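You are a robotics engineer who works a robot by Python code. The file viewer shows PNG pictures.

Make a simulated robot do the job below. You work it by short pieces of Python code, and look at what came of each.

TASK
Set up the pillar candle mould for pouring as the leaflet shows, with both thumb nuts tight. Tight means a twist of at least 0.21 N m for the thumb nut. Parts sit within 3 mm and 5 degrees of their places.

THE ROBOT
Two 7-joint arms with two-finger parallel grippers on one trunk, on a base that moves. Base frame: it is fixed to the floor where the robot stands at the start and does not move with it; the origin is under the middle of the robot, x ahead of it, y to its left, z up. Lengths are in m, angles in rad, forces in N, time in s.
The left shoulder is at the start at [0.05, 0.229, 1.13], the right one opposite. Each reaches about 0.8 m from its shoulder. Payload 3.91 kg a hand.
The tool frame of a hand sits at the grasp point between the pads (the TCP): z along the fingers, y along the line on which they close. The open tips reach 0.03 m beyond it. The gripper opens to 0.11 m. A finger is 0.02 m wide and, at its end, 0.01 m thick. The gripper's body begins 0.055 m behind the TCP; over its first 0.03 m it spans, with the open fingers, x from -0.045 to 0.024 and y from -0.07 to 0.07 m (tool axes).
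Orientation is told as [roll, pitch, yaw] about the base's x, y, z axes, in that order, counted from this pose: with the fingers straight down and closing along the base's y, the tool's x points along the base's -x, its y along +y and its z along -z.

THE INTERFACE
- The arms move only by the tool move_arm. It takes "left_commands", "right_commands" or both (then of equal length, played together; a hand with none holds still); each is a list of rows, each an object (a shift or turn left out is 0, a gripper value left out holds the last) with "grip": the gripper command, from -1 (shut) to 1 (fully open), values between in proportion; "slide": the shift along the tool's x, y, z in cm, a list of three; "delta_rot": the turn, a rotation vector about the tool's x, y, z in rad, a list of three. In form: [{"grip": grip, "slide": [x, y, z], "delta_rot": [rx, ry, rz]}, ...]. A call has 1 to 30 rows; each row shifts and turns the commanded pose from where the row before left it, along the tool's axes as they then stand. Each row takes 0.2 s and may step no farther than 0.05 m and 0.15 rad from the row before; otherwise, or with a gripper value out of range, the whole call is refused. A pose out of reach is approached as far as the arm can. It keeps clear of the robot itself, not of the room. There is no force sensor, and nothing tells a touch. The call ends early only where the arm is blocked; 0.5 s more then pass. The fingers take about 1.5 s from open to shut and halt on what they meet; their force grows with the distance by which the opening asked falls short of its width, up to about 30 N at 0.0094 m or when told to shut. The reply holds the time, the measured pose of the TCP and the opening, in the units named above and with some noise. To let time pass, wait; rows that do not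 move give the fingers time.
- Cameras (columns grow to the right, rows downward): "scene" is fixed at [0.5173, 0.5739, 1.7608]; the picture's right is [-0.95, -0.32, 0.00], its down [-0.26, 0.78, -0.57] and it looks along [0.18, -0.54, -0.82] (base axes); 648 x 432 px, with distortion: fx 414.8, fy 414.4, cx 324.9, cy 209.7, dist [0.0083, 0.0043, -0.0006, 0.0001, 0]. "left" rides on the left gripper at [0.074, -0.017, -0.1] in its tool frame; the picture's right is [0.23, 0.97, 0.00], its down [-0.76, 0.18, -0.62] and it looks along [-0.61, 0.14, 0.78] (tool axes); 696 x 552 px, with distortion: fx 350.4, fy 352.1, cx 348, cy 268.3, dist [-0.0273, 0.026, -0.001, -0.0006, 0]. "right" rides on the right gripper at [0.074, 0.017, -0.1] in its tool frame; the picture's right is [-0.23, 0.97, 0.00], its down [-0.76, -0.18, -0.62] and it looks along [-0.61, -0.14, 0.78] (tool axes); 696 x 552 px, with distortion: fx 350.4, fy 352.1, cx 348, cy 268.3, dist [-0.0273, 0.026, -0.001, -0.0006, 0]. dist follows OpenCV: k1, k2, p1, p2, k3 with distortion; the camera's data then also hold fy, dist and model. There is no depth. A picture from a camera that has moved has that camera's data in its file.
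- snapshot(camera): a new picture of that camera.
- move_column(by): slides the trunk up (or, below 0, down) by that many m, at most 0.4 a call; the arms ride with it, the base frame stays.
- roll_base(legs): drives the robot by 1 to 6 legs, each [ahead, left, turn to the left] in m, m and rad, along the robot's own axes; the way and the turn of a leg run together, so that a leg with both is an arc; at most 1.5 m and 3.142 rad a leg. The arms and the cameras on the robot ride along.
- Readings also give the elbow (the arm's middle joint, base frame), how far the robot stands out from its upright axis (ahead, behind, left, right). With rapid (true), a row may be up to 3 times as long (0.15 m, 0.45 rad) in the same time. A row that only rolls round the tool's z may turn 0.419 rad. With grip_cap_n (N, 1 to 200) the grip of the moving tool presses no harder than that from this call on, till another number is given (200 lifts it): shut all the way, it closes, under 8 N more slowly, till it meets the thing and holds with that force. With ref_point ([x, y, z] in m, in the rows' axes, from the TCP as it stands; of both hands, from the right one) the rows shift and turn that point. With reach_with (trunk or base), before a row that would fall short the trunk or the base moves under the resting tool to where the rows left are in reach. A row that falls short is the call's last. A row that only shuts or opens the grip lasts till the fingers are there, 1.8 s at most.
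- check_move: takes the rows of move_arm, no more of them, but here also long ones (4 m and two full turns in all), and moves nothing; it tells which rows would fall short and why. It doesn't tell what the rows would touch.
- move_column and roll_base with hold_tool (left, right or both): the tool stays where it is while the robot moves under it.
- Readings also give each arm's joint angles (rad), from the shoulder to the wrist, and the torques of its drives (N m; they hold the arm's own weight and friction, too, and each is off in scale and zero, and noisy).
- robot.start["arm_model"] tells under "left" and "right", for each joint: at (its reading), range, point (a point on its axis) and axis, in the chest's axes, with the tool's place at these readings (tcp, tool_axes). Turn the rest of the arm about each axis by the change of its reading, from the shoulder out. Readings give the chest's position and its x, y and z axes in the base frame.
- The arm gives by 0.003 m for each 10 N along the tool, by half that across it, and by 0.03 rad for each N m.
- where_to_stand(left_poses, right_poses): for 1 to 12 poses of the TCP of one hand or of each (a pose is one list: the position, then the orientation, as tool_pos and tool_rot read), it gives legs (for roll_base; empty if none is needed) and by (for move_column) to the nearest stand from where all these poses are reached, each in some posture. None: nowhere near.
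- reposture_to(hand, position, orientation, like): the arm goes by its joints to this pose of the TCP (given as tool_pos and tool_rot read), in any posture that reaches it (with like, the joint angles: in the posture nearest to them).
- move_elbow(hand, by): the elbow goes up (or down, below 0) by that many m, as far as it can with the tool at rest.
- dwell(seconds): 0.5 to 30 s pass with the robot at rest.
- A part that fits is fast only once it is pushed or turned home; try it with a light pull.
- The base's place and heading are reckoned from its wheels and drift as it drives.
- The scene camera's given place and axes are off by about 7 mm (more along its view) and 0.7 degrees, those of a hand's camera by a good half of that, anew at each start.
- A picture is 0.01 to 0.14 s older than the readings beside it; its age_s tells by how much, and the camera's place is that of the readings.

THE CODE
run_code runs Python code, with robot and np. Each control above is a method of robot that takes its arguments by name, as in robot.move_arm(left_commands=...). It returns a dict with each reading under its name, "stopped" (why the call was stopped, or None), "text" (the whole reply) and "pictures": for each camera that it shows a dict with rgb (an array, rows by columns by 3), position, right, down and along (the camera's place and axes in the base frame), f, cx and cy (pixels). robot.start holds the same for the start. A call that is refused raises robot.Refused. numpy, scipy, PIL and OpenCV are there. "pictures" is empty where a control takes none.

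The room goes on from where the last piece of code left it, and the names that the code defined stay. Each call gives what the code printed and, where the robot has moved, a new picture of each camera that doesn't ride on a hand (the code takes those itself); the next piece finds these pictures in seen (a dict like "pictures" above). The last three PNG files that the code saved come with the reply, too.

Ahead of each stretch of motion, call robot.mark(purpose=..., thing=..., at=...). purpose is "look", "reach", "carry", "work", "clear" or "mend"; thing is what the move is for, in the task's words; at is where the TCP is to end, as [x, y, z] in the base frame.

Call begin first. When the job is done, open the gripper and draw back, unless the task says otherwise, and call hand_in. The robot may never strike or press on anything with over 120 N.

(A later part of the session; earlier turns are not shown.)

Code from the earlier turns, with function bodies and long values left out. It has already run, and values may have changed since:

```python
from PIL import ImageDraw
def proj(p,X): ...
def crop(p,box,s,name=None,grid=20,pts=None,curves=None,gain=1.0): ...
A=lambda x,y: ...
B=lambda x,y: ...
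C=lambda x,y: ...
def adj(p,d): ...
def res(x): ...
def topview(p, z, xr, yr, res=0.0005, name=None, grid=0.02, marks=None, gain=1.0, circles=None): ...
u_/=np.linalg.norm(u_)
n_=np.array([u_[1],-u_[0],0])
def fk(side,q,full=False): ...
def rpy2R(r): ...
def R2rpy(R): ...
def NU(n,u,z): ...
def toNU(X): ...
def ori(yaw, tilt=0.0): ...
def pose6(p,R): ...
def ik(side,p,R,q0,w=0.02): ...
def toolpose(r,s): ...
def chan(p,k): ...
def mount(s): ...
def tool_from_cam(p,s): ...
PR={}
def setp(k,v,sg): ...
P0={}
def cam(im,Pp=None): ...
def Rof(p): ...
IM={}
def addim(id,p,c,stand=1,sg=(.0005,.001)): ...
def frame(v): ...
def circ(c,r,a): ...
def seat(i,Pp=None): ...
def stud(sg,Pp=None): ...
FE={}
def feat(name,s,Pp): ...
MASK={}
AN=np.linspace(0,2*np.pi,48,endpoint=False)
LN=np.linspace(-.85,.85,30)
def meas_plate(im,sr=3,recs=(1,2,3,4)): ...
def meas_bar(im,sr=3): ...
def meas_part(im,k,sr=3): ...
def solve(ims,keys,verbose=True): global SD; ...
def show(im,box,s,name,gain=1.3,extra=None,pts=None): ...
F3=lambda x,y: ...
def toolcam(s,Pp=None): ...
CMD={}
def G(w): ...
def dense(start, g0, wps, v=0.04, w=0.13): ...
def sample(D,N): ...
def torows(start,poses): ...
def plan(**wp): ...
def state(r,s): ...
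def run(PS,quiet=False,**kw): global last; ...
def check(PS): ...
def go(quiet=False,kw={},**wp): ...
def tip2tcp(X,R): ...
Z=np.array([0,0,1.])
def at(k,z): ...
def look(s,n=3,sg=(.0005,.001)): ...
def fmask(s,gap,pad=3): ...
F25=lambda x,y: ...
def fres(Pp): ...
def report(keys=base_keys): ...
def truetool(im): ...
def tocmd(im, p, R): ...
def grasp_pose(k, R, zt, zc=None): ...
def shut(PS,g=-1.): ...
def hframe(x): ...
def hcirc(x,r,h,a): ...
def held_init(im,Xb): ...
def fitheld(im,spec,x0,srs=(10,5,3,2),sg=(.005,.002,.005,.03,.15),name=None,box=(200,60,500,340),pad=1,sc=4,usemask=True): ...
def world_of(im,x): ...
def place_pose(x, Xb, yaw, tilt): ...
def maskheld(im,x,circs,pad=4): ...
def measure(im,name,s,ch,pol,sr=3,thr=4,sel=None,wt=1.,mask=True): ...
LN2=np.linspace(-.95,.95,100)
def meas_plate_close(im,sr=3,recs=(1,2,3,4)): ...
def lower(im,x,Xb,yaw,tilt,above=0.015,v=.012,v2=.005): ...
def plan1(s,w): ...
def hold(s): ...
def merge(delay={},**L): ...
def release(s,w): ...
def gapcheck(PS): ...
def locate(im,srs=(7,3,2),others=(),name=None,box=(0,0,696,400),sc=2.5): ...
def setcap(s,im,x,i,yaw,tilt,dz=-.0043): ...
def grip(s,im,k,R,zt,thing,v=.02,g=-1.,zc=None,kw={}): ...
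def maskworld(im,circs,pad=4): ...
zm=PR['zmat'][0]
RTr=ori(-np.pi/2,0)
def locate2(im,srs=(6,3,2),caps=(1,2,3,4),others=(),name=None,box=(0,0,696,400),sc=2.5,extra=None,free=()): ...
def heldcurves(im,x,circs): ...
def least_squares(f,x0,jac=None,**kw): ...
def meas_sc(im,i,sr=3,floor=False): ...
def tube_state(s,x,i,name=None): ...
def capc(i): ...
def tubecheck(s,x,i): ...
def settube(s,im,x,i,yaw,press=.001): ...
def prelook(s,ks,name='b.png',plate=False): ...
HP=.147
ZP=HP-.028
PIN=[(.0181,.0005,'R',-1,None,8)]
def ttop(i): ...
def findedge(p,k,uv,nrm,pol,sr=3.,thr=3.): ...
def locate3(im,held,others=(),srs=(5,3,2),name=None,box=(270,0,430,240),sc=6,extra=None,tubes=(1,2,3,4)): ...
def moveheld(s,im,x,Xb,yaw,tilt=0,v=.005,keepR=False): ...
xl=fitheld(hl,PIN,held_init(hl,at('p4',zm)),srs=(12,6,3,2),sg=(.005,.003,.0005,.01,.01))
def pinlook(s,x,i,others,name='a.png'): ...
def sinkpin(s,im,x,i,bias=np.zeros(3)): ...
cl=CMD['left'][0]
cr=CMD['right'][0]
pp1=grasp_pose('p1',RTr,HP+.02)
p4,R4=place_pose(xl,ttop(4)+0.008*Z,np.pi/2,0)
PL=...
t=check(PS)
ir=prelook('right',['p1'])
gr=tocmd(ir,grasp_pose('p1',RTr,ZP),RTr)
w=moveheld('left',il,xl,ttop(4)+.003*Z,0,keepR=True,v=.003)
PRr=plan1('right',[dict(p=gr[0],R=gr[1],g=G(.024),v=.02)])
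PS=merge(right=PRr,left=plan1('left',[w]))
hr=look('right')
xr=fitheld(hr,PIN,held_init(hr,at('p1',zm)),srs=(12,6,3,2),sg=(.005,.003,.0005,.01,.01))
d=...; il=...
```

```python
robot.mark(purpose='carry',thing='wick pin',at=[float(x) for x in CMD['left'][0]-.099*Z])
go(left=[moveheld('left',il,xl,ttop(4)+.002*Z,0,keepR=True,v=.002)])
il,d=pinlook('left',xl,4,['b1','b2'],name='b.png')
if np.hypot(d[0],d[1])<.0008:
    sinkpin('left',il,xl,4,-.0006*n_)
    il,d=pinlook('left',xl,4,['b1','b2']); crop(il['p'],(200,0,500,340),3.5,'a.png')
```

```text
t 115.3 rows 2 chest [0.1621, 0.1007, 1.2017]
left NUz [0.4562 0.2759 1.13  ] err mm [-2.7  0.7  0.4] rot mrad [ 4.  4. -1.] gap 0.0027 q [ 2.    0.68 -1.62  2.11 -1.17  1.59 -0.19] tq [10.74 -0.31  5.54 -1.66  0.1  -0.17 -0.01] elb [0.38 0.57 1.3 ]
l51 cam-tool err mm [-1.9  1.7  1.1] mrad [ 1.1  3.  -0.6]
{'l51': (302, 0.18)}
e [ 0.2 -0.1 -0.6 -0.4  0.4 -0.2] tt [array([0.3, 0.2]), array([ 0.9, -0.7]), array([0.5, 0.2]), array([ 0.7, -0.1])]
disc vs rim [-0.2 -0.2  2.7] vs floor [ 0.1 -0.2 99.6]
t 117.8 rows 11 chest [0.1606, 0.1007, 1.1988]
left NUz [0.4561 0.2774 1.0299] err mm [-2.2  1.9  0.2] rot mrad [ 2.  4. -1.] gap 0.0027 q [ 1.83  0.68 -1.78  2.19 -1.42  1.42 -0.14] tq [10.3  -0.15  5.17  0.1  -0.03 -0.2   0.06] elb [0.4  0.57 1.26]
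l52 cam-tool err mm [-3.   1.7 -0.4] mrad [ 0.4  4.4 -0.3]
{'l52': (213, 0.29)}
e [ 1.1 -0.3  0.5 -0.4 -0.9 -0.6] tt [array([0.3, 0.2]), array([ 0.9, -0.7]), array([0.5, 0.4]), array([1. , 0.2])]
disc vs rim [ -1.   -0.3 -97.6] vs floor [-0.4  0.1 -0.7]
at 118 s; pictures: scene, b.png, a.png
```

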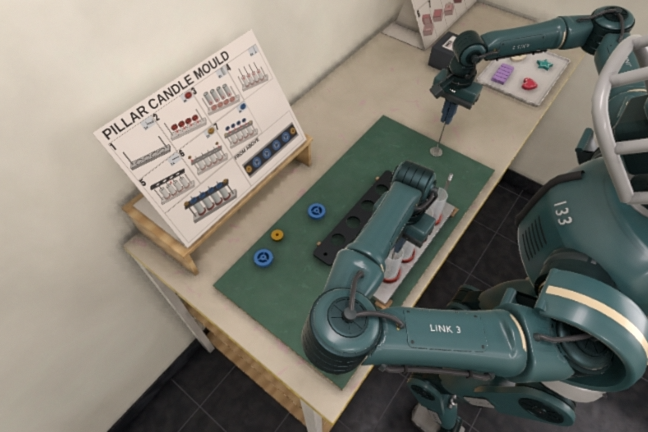

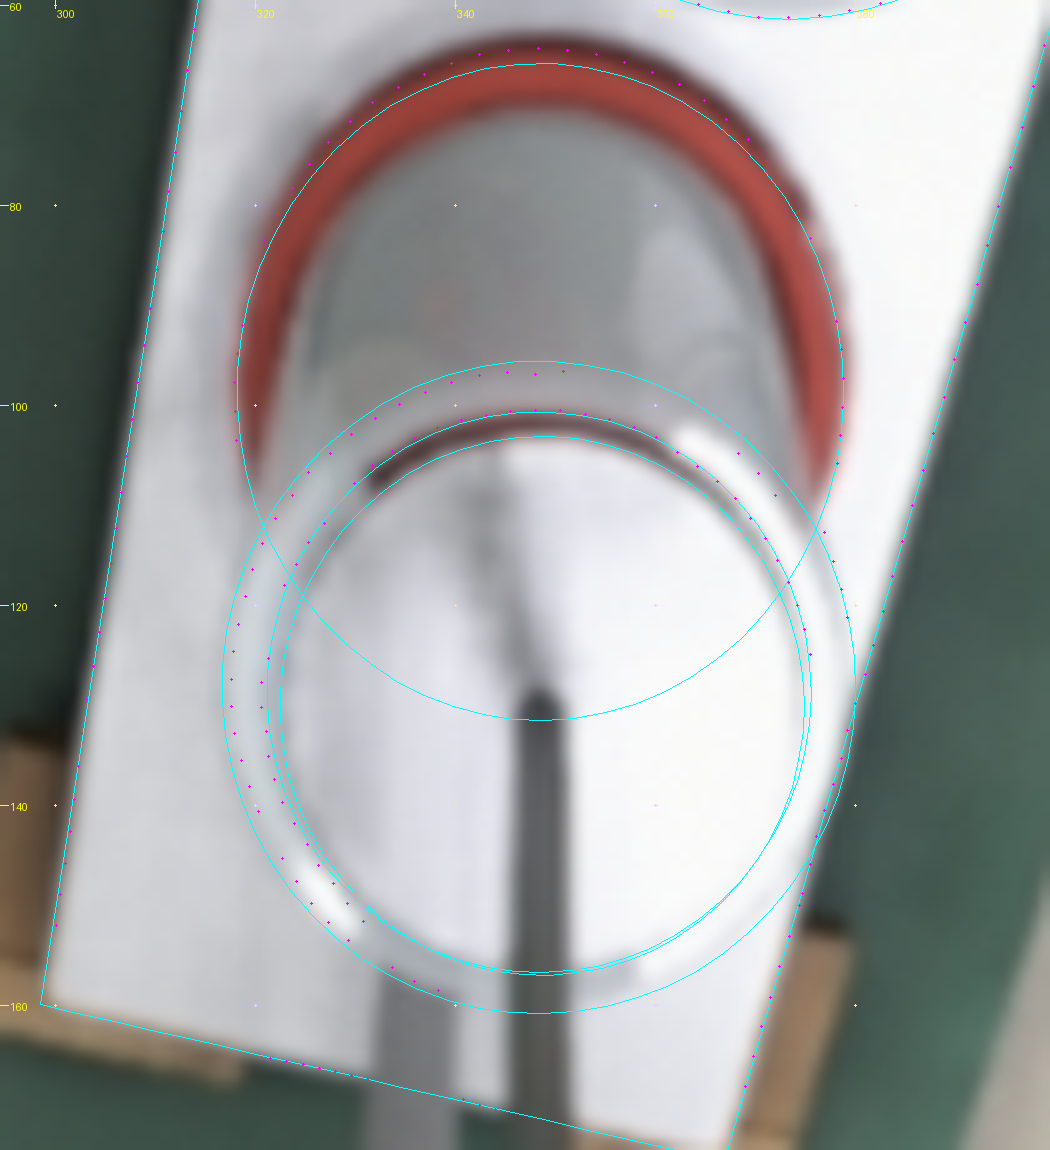

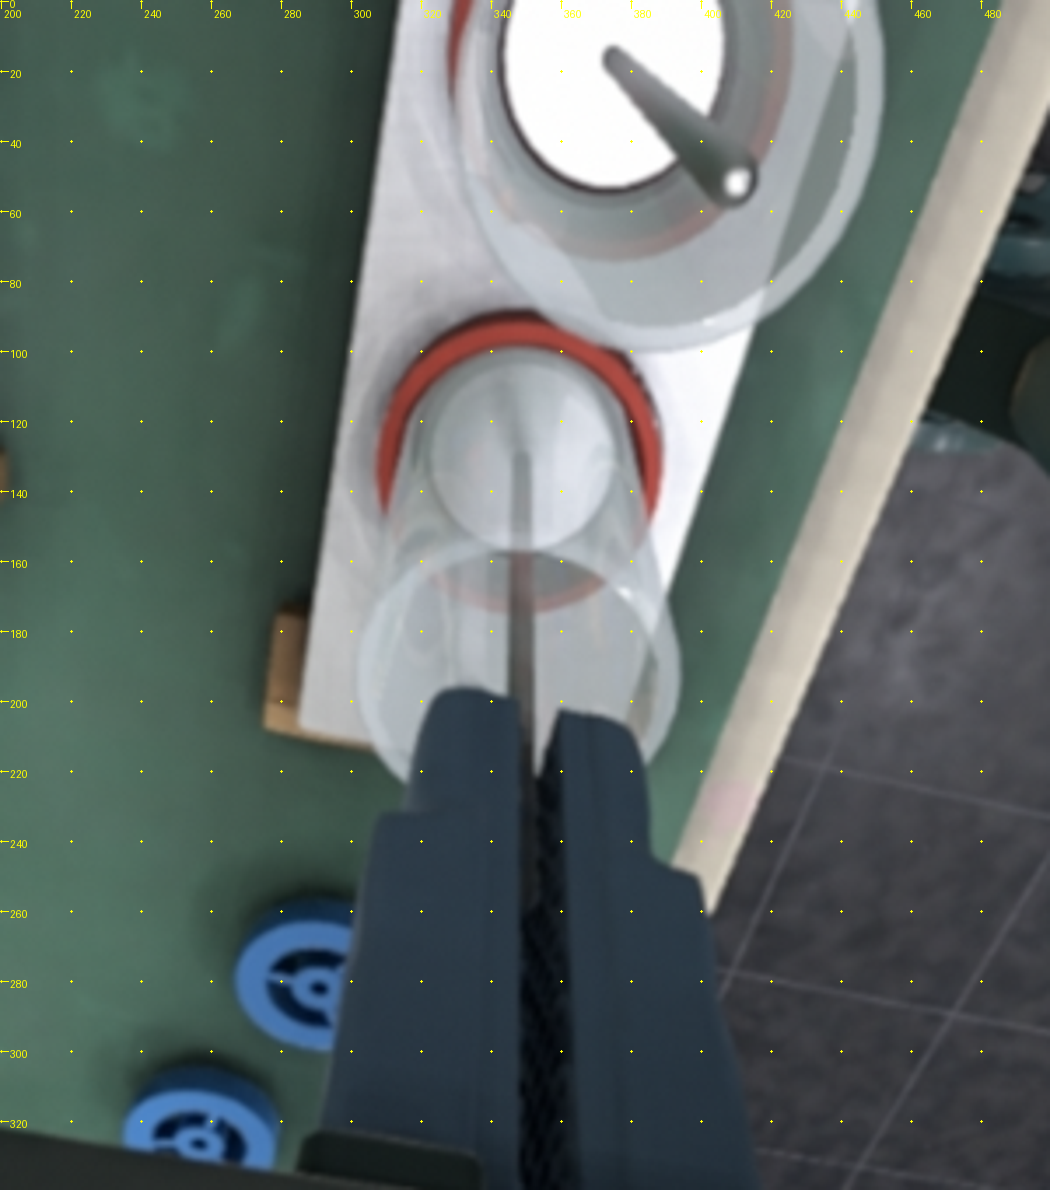

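```python
setp('bh',[0.149,0.0048],[.002,.001]); PR['bdim'][0]=.0178
for nm,sg in(('L',1),('R',-1)):
    FE['bh:'+nm]=(lambda s,Pp,sg=sg: circ(frame(Pp['bar'])[0]+frame(Pp['bar'])[2]*sg*Pp['bh'][0],Pp['bh'][1],s))
def meas_barall(im,sr=3):
    for nm in 'LR': measure(im,'bh:'+nm,AN[::2],'B',+1,min(sr,4),5)
    for i in range(1,5): measure(im,f'hole:{i}',AN,'B',+1,sr,5,sel='far')
    for w in 'fn':
        measure(im,'be:'+w,LN2*.93,'grn',+1,sr,3,sel='far')
    for w in 'lr': measure(im,'be:'+w,LN[::2]*.6,'grn',+1,sr,3,sel='far')
# studs: side outlines
setp('stud',[0.149,0.149,0.0,0.0,0.004,0.121],[.002,.002,.001,.001,.001,.004])
def studp(sg,Pp=None):
    Pp=Pp or PR; o,n,u=frame(Pp['plate']); j=0 if sg>0 else 1; return o+u*sg*Pp['stud'][j]+n*Pp['stud'][2+j]
def meas_stud(im,sg,sr=3,zr=(.006,.1),ch='lum'):
    q=cam(im); d=studp(sg)-q['position']; t=np.cross(d,Z); t/=np.linalg.norm(t); zs=np.linspace(*zr,30)
    for side in(-1,1):
        nm=f'st{sg}{side}{im["id"]}:x'
        FE[nm]=(lambda s,Pp,sg=sg,tt=t*side: studp(sg,Pp)+tt*Pp['stud'][4]+s[:,None]*Z)
        X=FE[nm](zs,PR); c=(X-q['position'])@q['_R']; k=(c[:,2]>.03)&(abs(c[:,0])<1.05*c[:,2])&(abs(c[:,1])<.8*c[:,2])
        if k.sum()<5: continue
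        s_=zs[k]; X=X[k]; uv=proj(q,X); tg=proj(q,X+1e-4*Z)-uv; tg/=np.linalg.norm(tg,axis=1)[:,None]; nr=np.c_[tg[:,1],-tg[:,0]]
        m,ok,st=findedge(im['p'],ch,uv,nr,0,sr,8); M=im.get('mask',MASK.get(im['cam']))
        ok&=M[np.clip(uv[:,1],0,551).astype(int),np.clip(uv[:,0],0,695).astype(int)]==0
        if ok.sum()>=4: im['obs'][nm]=(s_[ok],m[ok],nr[ok],.7)
        else: im['obs'].pop(nm,None)
BI=['l5','r7','r10','r12','r14','r16','r20','r31','l22','La','Ra','l39','r33']
for sr in (4,2):
    for id in BI: meas_barall(IM[id],sr)
    for id,sg in [('r20',-1),('l8',1),('l18',1),('l5',1),('l6',1),('r7',-1),('r17',-1),('r16',-1),('R0',-1),('R0',1),('L0',1),('L0',-1)]: meas_stud(IM[id],sg,sr)
    solve(list(dict.fromkeys(BI+['l8','l18','l6','r17','R0','L0'])),['bar','bdim','bh','stud'],verbose=sr==2)
report(['plate','bar','bdim','bh','stud'])
o,n,u=frame(PR['bar']); a=np.linspace(0,2*np.pi,50)
IM['r20']['obs']={k:v for k,v in IM['r20']['obs'].items()}
def show(im,box,s,name,gain=1.3,extra=None,pts=None):
    q=cam(im); cur=[]
    for n,v in im['obs'].items():
        ss=np.linspace(v[0].min(),v[0].max(),20) if (n[:2] in('pe','be','st') or n.endswith(':x')) else np.linspace(0,2*np.pi,60)
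        cur.append(proj(q,feat(n,ss,PR)))
    for X in (extra or []): cur.append(proj(q,X))
    I=crop(im['p'],box,s,None,curves=cur,gain=gain,pts=None if pts is None else proj(q,pts)); d=ImageDraw.Draw(I)
    for v in im['obs'].values():
        for u,w in v[1]:
            a,b=(u-box[0]+.5)*s,(w-box[1]+.5)*s; d.ellipse([a-1,b-1,a+1,b+1],fill=(255,0,255))
    I.save(name)
show(IM['r20'],(100,110,260,270),7,'a.png',gain=1,extra=[circ(studp(-1)+z*Z,.004,a) for z in(.121,.103)])
show(IM['r14'],(0,60,200,230),7,'b.png',gain=1.8,extra=[feat('be:f',np.linspace(-1,-.6,5),PR)-.01*Z])
crop(IM['r10']['p'],(0,0,230,300),5,'c.png',gain=2)
```

```text
{'l5': (203, 0.16), 'r7': (261, 0.13), 'r10': (139, 0.1), 'r12': (262, 0.1), 'r14': (181, 0.14), 'r16': (228, 0.11), 'r20': (371, 0.11), 'r31': (78, 0.13), 'l22': (264, 0.09), 'La': (1008, 0.1), 'Ra': (798, 0.08), 'l39': (441, 0.2), 'r33': (184, 0.12), 'l8': (243, 0.07), 'l18': (219, 0.07), 'l6': (121, 0.22), 'r17': (176, 0.1), 'R0': (473, 0.05), 'L0': (682, 0.07)}
plate [ 0.4889  0.0219  0.8812 -0.3292] None
bar [ 0.6287 -0.026   0.8815 -0.3275] [0.0001 0.     0.0001 0.0004]
bdim [0.0182 0.0279 0.1679 0.0045 0.01  ] [0.     0.0001 0.0001 0.003  0.003 ]
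bh [0.1501 0.0047] [0.0001 0.    ]
stud [ 0.1503  0.1503 -0.0001  0.0002  0.0039  0.121 ] [0.0001 0.0001 0.0002 0.0001 0.     0.004 ]
at 118 s; pictures: a.png, b.png, c.png
```

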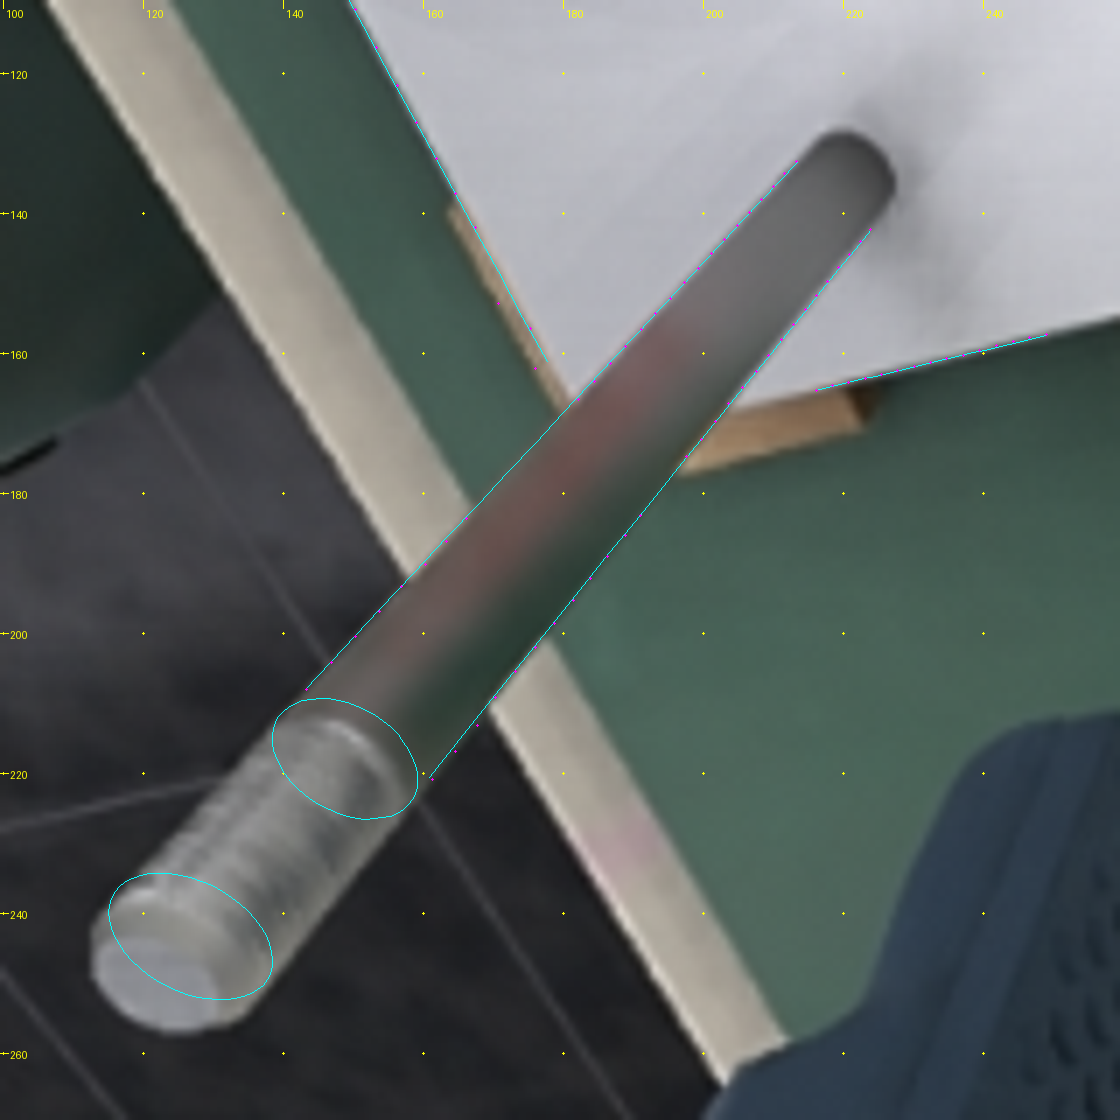

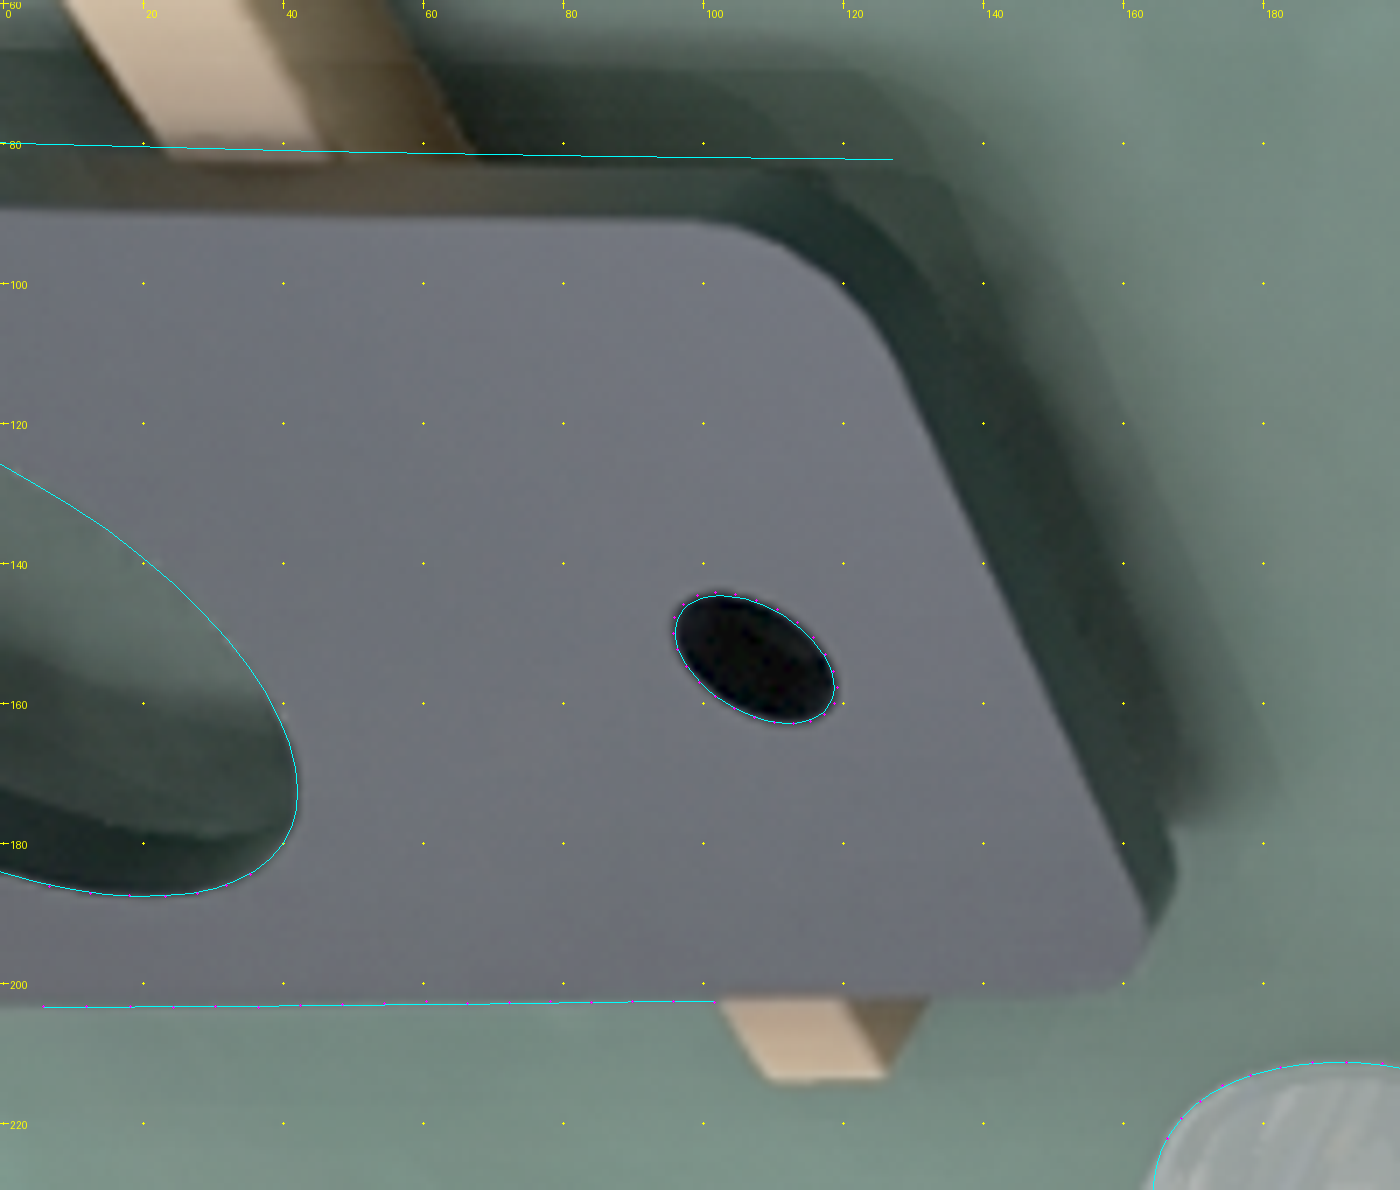

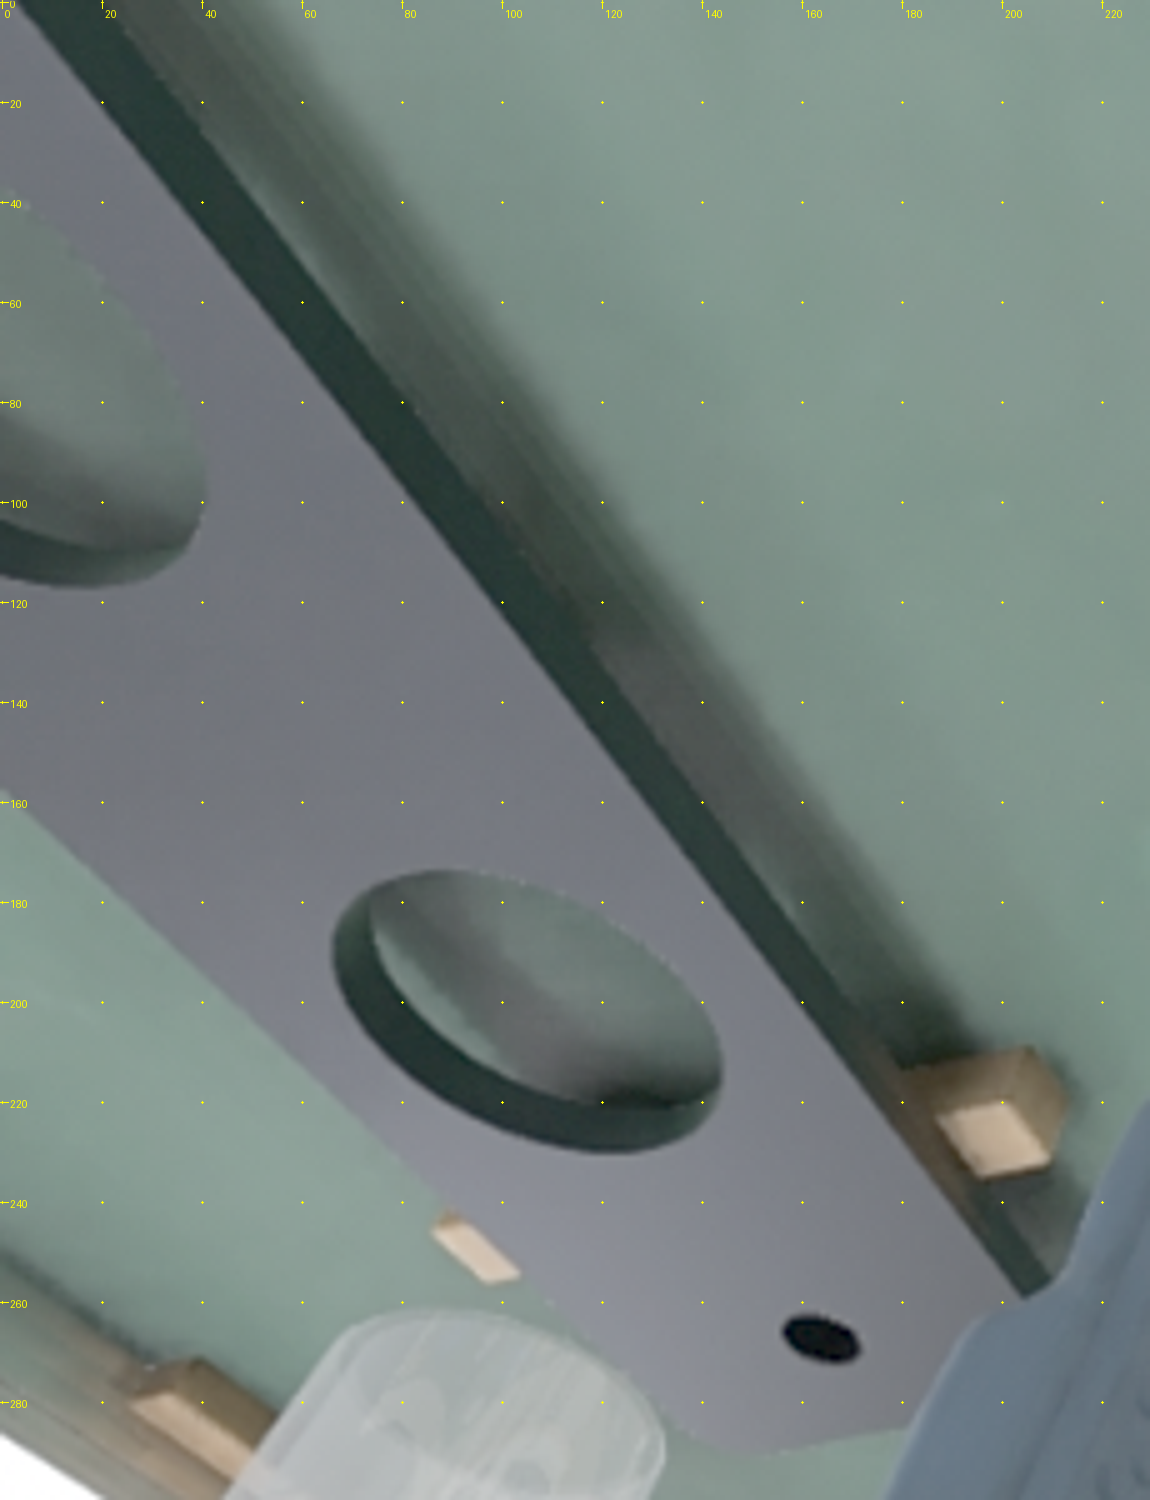

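```python
PR['stud'][5]=.124; PR['bdim'][4]=.008
cl=CMD['left'][0]; cr=CMD['right'][0]
robot.mark(purpose='clear',thing='wick pin',at=[float(x) for x in cl+.05*Z]); release('left',.022)
RN1=ori(0,0); pn1=grasp_pose('n1',RN1,.05)
PL=plan1('left',[dict(p=cl+.06*Z,b=.02),dict(p=NU(.53,.30,1.09),R=ori(1.15,0),b=.04),dict(p=pn1+.05*Z,R=RN1,g=G(.046),b=.04),dict(p=pn1,v=.025)])
p1,R1_=place_pose(xr,ttop(1)+0.008*Z,-np.pi/2,0)
PRr=plan1('right',[dict(p=cr+0.06*Z,b=.04),dict(p=NU(0.545,0.065,p1[2]+.024),R=R1_,b=.05),dict(p=p1+.014*Z,b=.01),dict(p=p1,v=.015)])
PS=merge(delay={'right':2},left=PL,right=PRr)
gapcheck(PS); t=check(PS); print([toNU(x[0]).round(3) for x in PS['left']]); print([toNU(x[0]).round(3) for x in PS['right']]); assert 'every row' in t
robot.mark(purpose='carry',thing='wick pin',at=[float(x) for x in p1]); run(PS)
ir,d=pinlook('right',xr,1,[])
il=prelook('left',['n1','b4','b3'])
crop(il['p'],(280,70,420,200),8,'c.png',gain=1.3)
```

```text
hand gap min 0.141 at 9 of 17
17 rows: every row is in reach
[array([0.458, 0.275, 1.039]), array([0.458, 0.275, 1.069]), array([0.475, 0.281, 1.09 ]), array([0.497, 0.289, 1.09 ]), array([0.519, 0.296, 1.088]), array([0.541, 0.303, 1.083]), array([0.564, 0.309, 1.074]), array([0.586, 0.315, 1.063]), array([0.609, 0.321, 1.052]), array([0.632, 0.328, 1.042]), array([0.655, 0.334, 1.031]), array([0.677, 0.34 , 1.02 ]), array([0.7  , 0.346, 1.009]), array([0.723, 0.352, 0.994]), array([0.735, 0.355, 0.967]), array([0.735, 0.355, 0.949]), array([0.735, 0.355, 0.943])]
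[array([ 0.559, -0.152,  1.012]), array([ 0.559, -0.152,  1.012]), array([ 0.559, -0.152,  1.021]), array([ 0.559, -0.151,  1.051]), array([ 0.558, -0.128,  1.08 ]), array([ 0.555, -0.092,  1.096]), array([ 0.553, -0.056,  1.11 ]), array([ 0.551, -0.019,  1.125]), array([0.548, 0.017, 1.139]), array([0.537, 0.052, 1.151]), array([0.505, 0.071, 1.154]), array([0.467, 0.077, 1.149]), array([0.456, 0.079, 1.138]), array([0.456, 0.079, 1.134]), array([0.456, 0.079, 1.134]), array([0.456, 0.079, 1.134]), array([0.456, 0.079, 1.134])]
t 122.5 rows 17 chest [0.1614, 0.1002, 1.2016]
left NUz [0.7339 0.3575 0.9417] err mm [-1.   2.2 -1.2] rot mrad [3. 2. 3.] gap 0.0459 q [ 1.51  0.3  -1.72  0.79 -1.5   1.42 -2.7 ] tq [17.92  0.82  4.38  0.57  0.09 -0.14  0.07] elb [0.46 0.47 1.18]
right NUz [0.4559 0.0782 1.1351] err mm [-0.1 -0.4  0.9] rot mrad [-1.  2. -1.] gap 0.0032 q [ 2.08  0.56 -1.67  2.08 -1.11  1.52 -0.04] tq [ 8.98 -0.02  6.32 -3.48 -0.05 -0.03  0.  ] elb [ 0.42 -0.22  1.33]
r53 cam-tool err mm [-1.3  1.5  0.7] mrad [-2.   2.  -2.8]
{'r53': (277, 0.18)}
e [ 0.9 -0.4  0.7 -0.5 -0.7  1.2] tt [array([-0.3, -0.2]), array([0.9, 0.1]), array([0.6, 0.3]), array([ 0.4, -0.2])]
disc vs rim [0.3 1.5 9.4] vs floor [ -0.3   1.  106.2]
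l54 cam-tool err mm [-1.3  1.1 -0.4] mrad [2.4 1.8 3.5]
{'l54': (70, 0.08)}
e [-0.3 -0.3 -0.5 -0.6  0.5  0.5] n1 [0.7353 0.3552 0.    ]
at 122 s; pictures: scene, a.png, b.png, c.png
```

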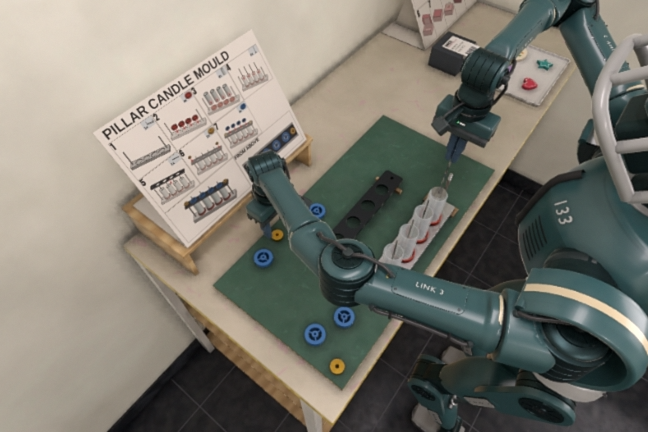

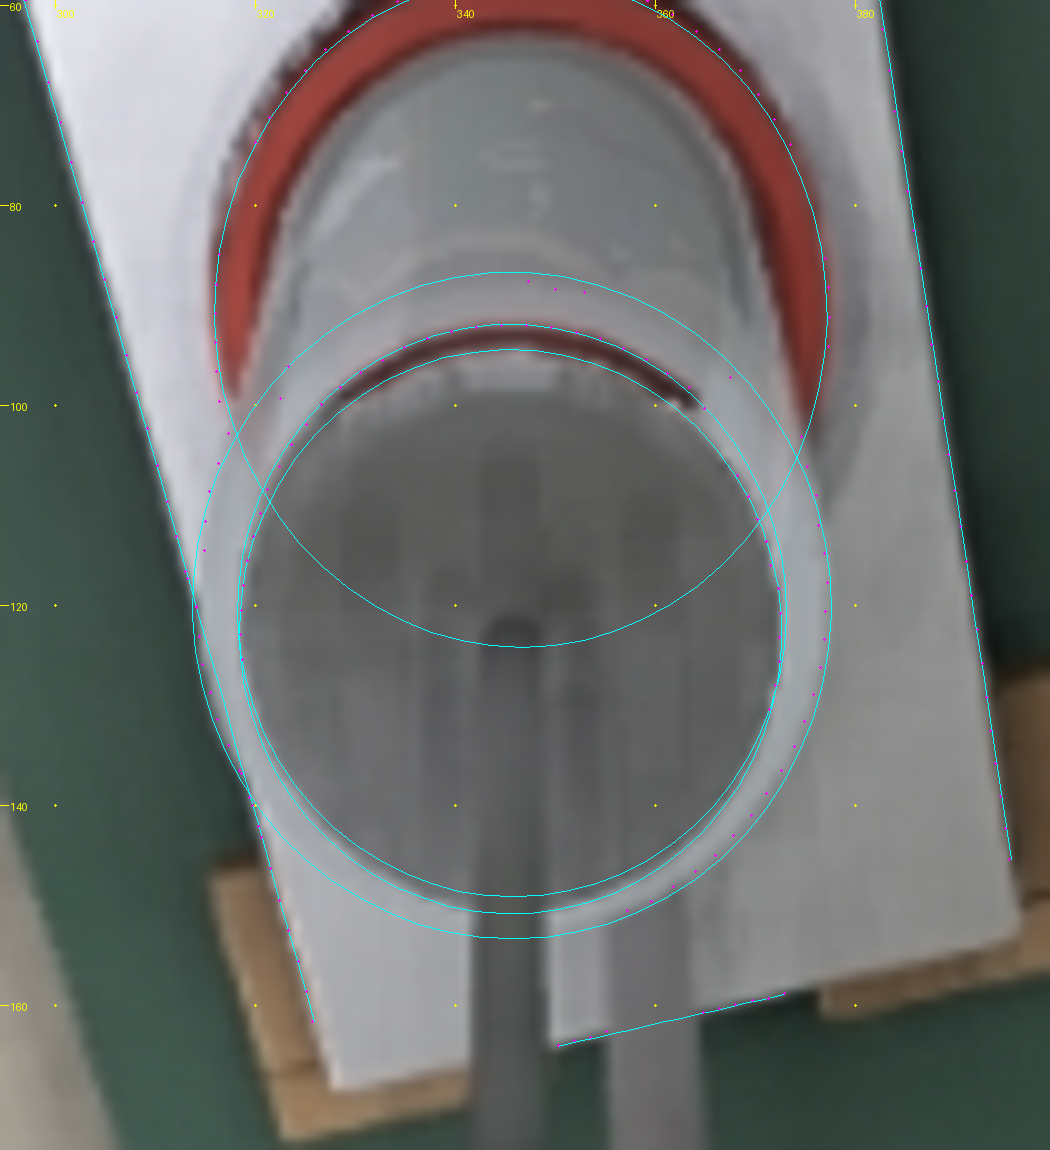

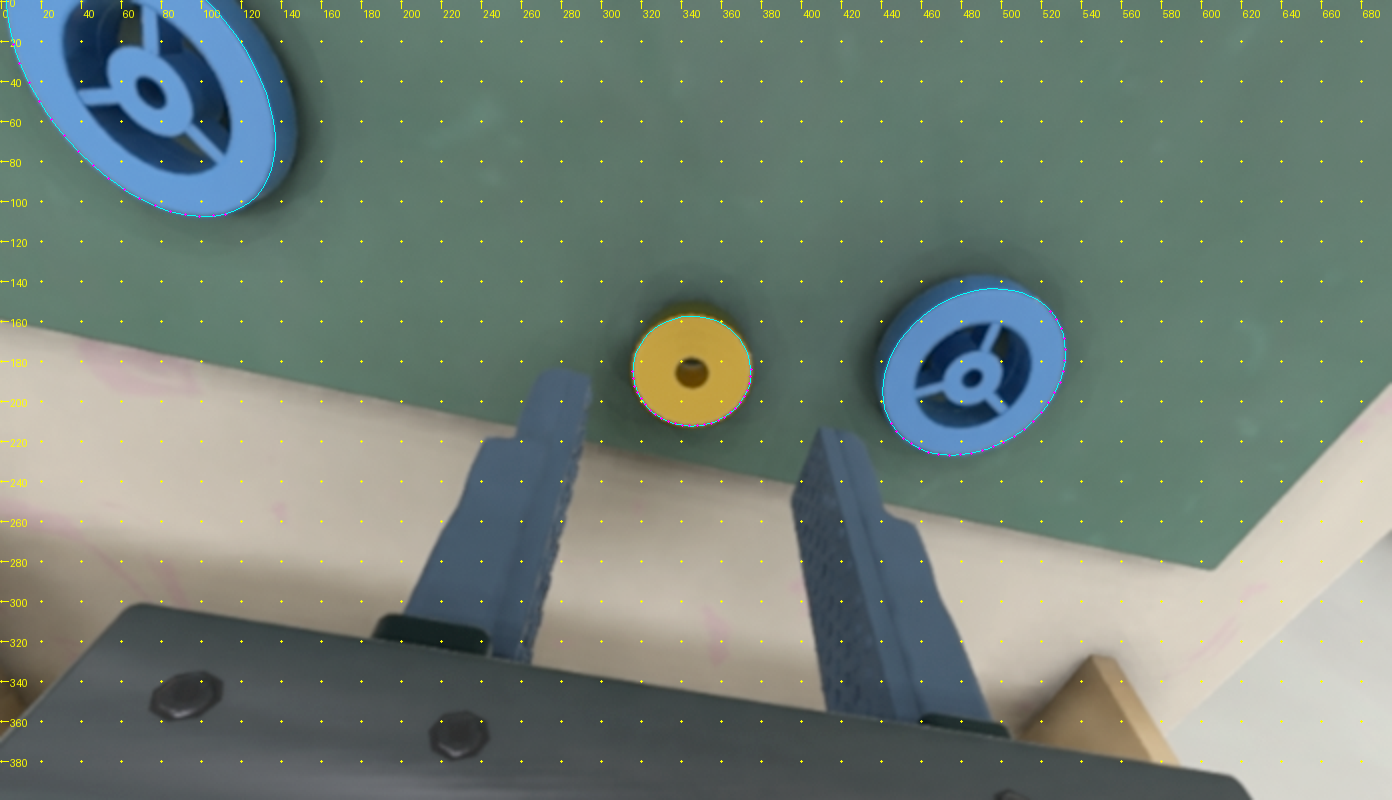

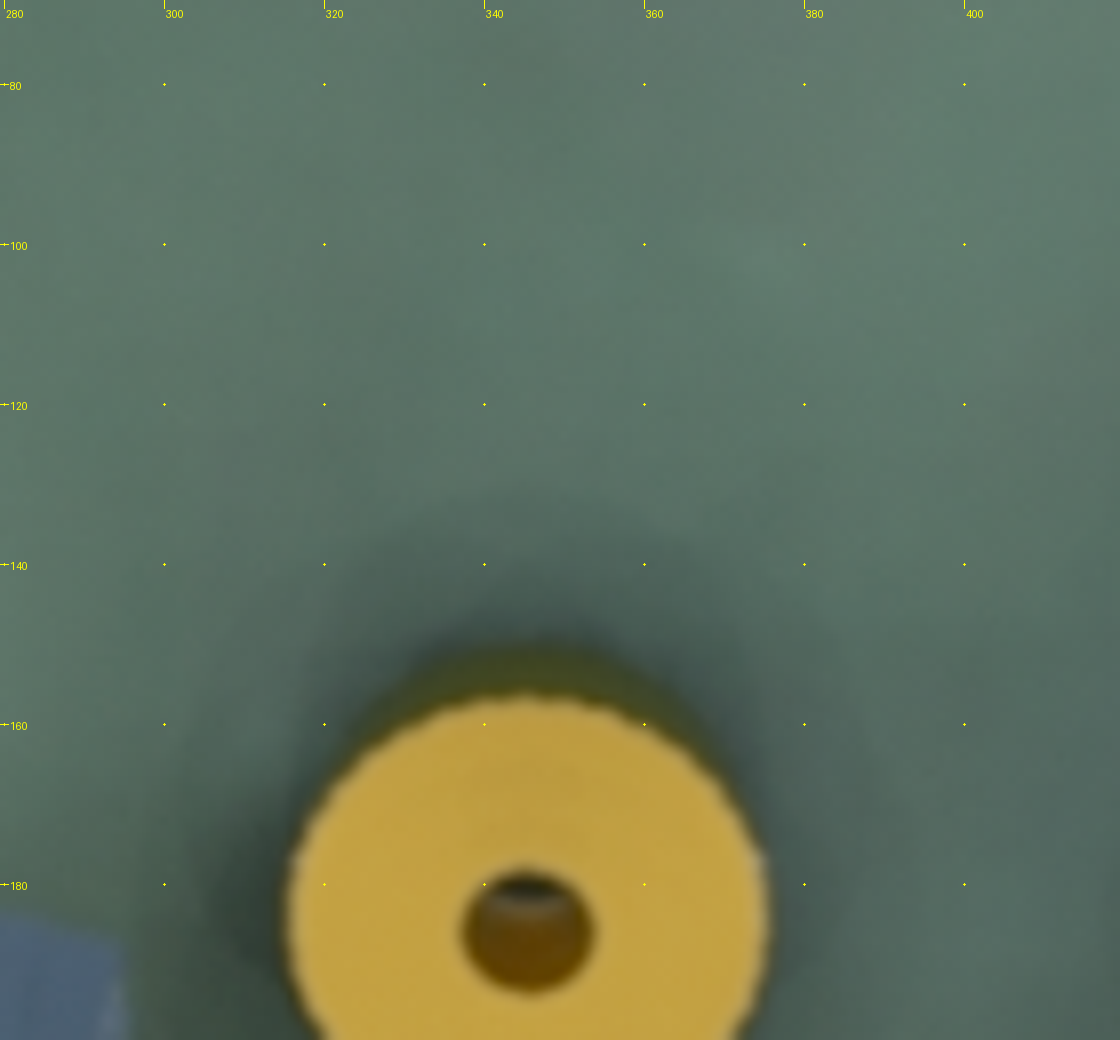

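```python
gl=tocmd(il,grasp_pose('n1',RN1,.003),RN1)
w=moveheld('right',ir,xr,ttop(1)+.003*Z+.0003*u_,0,keepR=True,v=.003)
PL=plan1('left',[dict(p=gl[0],R=gl[1],v=.018)]); PL.append(PL[-1][:2]+(-1.,))
PS=merge(left=PL,right=plan1('right',[w]))
robot.mark(purpose='reach',thing='thumb nut',at=[float(x) for x in gl[0]]); run(PS)
hl=look('left')
NUT=[(.015,.0125,'R',-1,None,8),(.0042,.0125,'R',1,None,8)]
x0=held_init(hl,at('n1',zm)); print(x0)
xl=fitheld(hl,NUT,x0,srs=(10,5,3,2),sg=(.005,.002,.002,.02,.05),name='b.png',box=(290,170,410,280),sc=10)
ir,d=pinlook('right',xr,1,[]); crop(ir['p'],(295,60,400,175),10,'c.png')
```

```text
t 124.5 rows 6 chest [0.1614, 0.1001, 1.2016]
left NUz [0.737  0.3566 0.8964] err mm [ 0.1  2.1 -0.4] rot mrad [-3.  1. -1.] gap 0.0273 q [ 1.42  0.26 -1.72  0.7  -1.51  1.34 -2.75] tq [17.75  0.26  3.82  0.35  0.13 -0.1   0.03] elb [0.46 0.45 1.15]
right NUz [0.4556 0.0791 1.129 ] err mm [-0.   1.7  1.1] rot mrad [-1.  2. -1.] gap 0.0032 q [ 2.07  0.57 -1.68  2.1  -1.13  1.51 -0.04] tq [ 9.2  -0.29  6.48 -3.35 -0.05 -0.07  0.  ] elb [ 0.42 -0.22  1.33]
l55 cam-tool err mm [0.4 0.5 1.7] mrad [-3.3  0.3  0.3]
[ 0.0021  0.0004  0.0356 -0.005   0.0018]
held l55 mm [ 0.36  0.13 32.74] rot [0.001 0.001] sd [ 0.6  0.2  0.7  8.9 13.2] n 138 med 0.11
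r56 cam-tool err mm [0.9 2.1 0.3] mrad [-1.1 -0.8 -2.5]
{'r56': (270, 0.21)}
e [-1.1 -0.3  1.  -0.4  2.1  0.5] tt [array([-0.1, -0.1]), array([1. , 0.1]), array([0.6, 0.3]), array([ 0.4, -0.2])]
disc vs rim [-0.2  0.2  3.1] vs floor [ -0.7  -0.2 100. ]
at 125 s; pictures: scene, b.png, a.png, c.png
```

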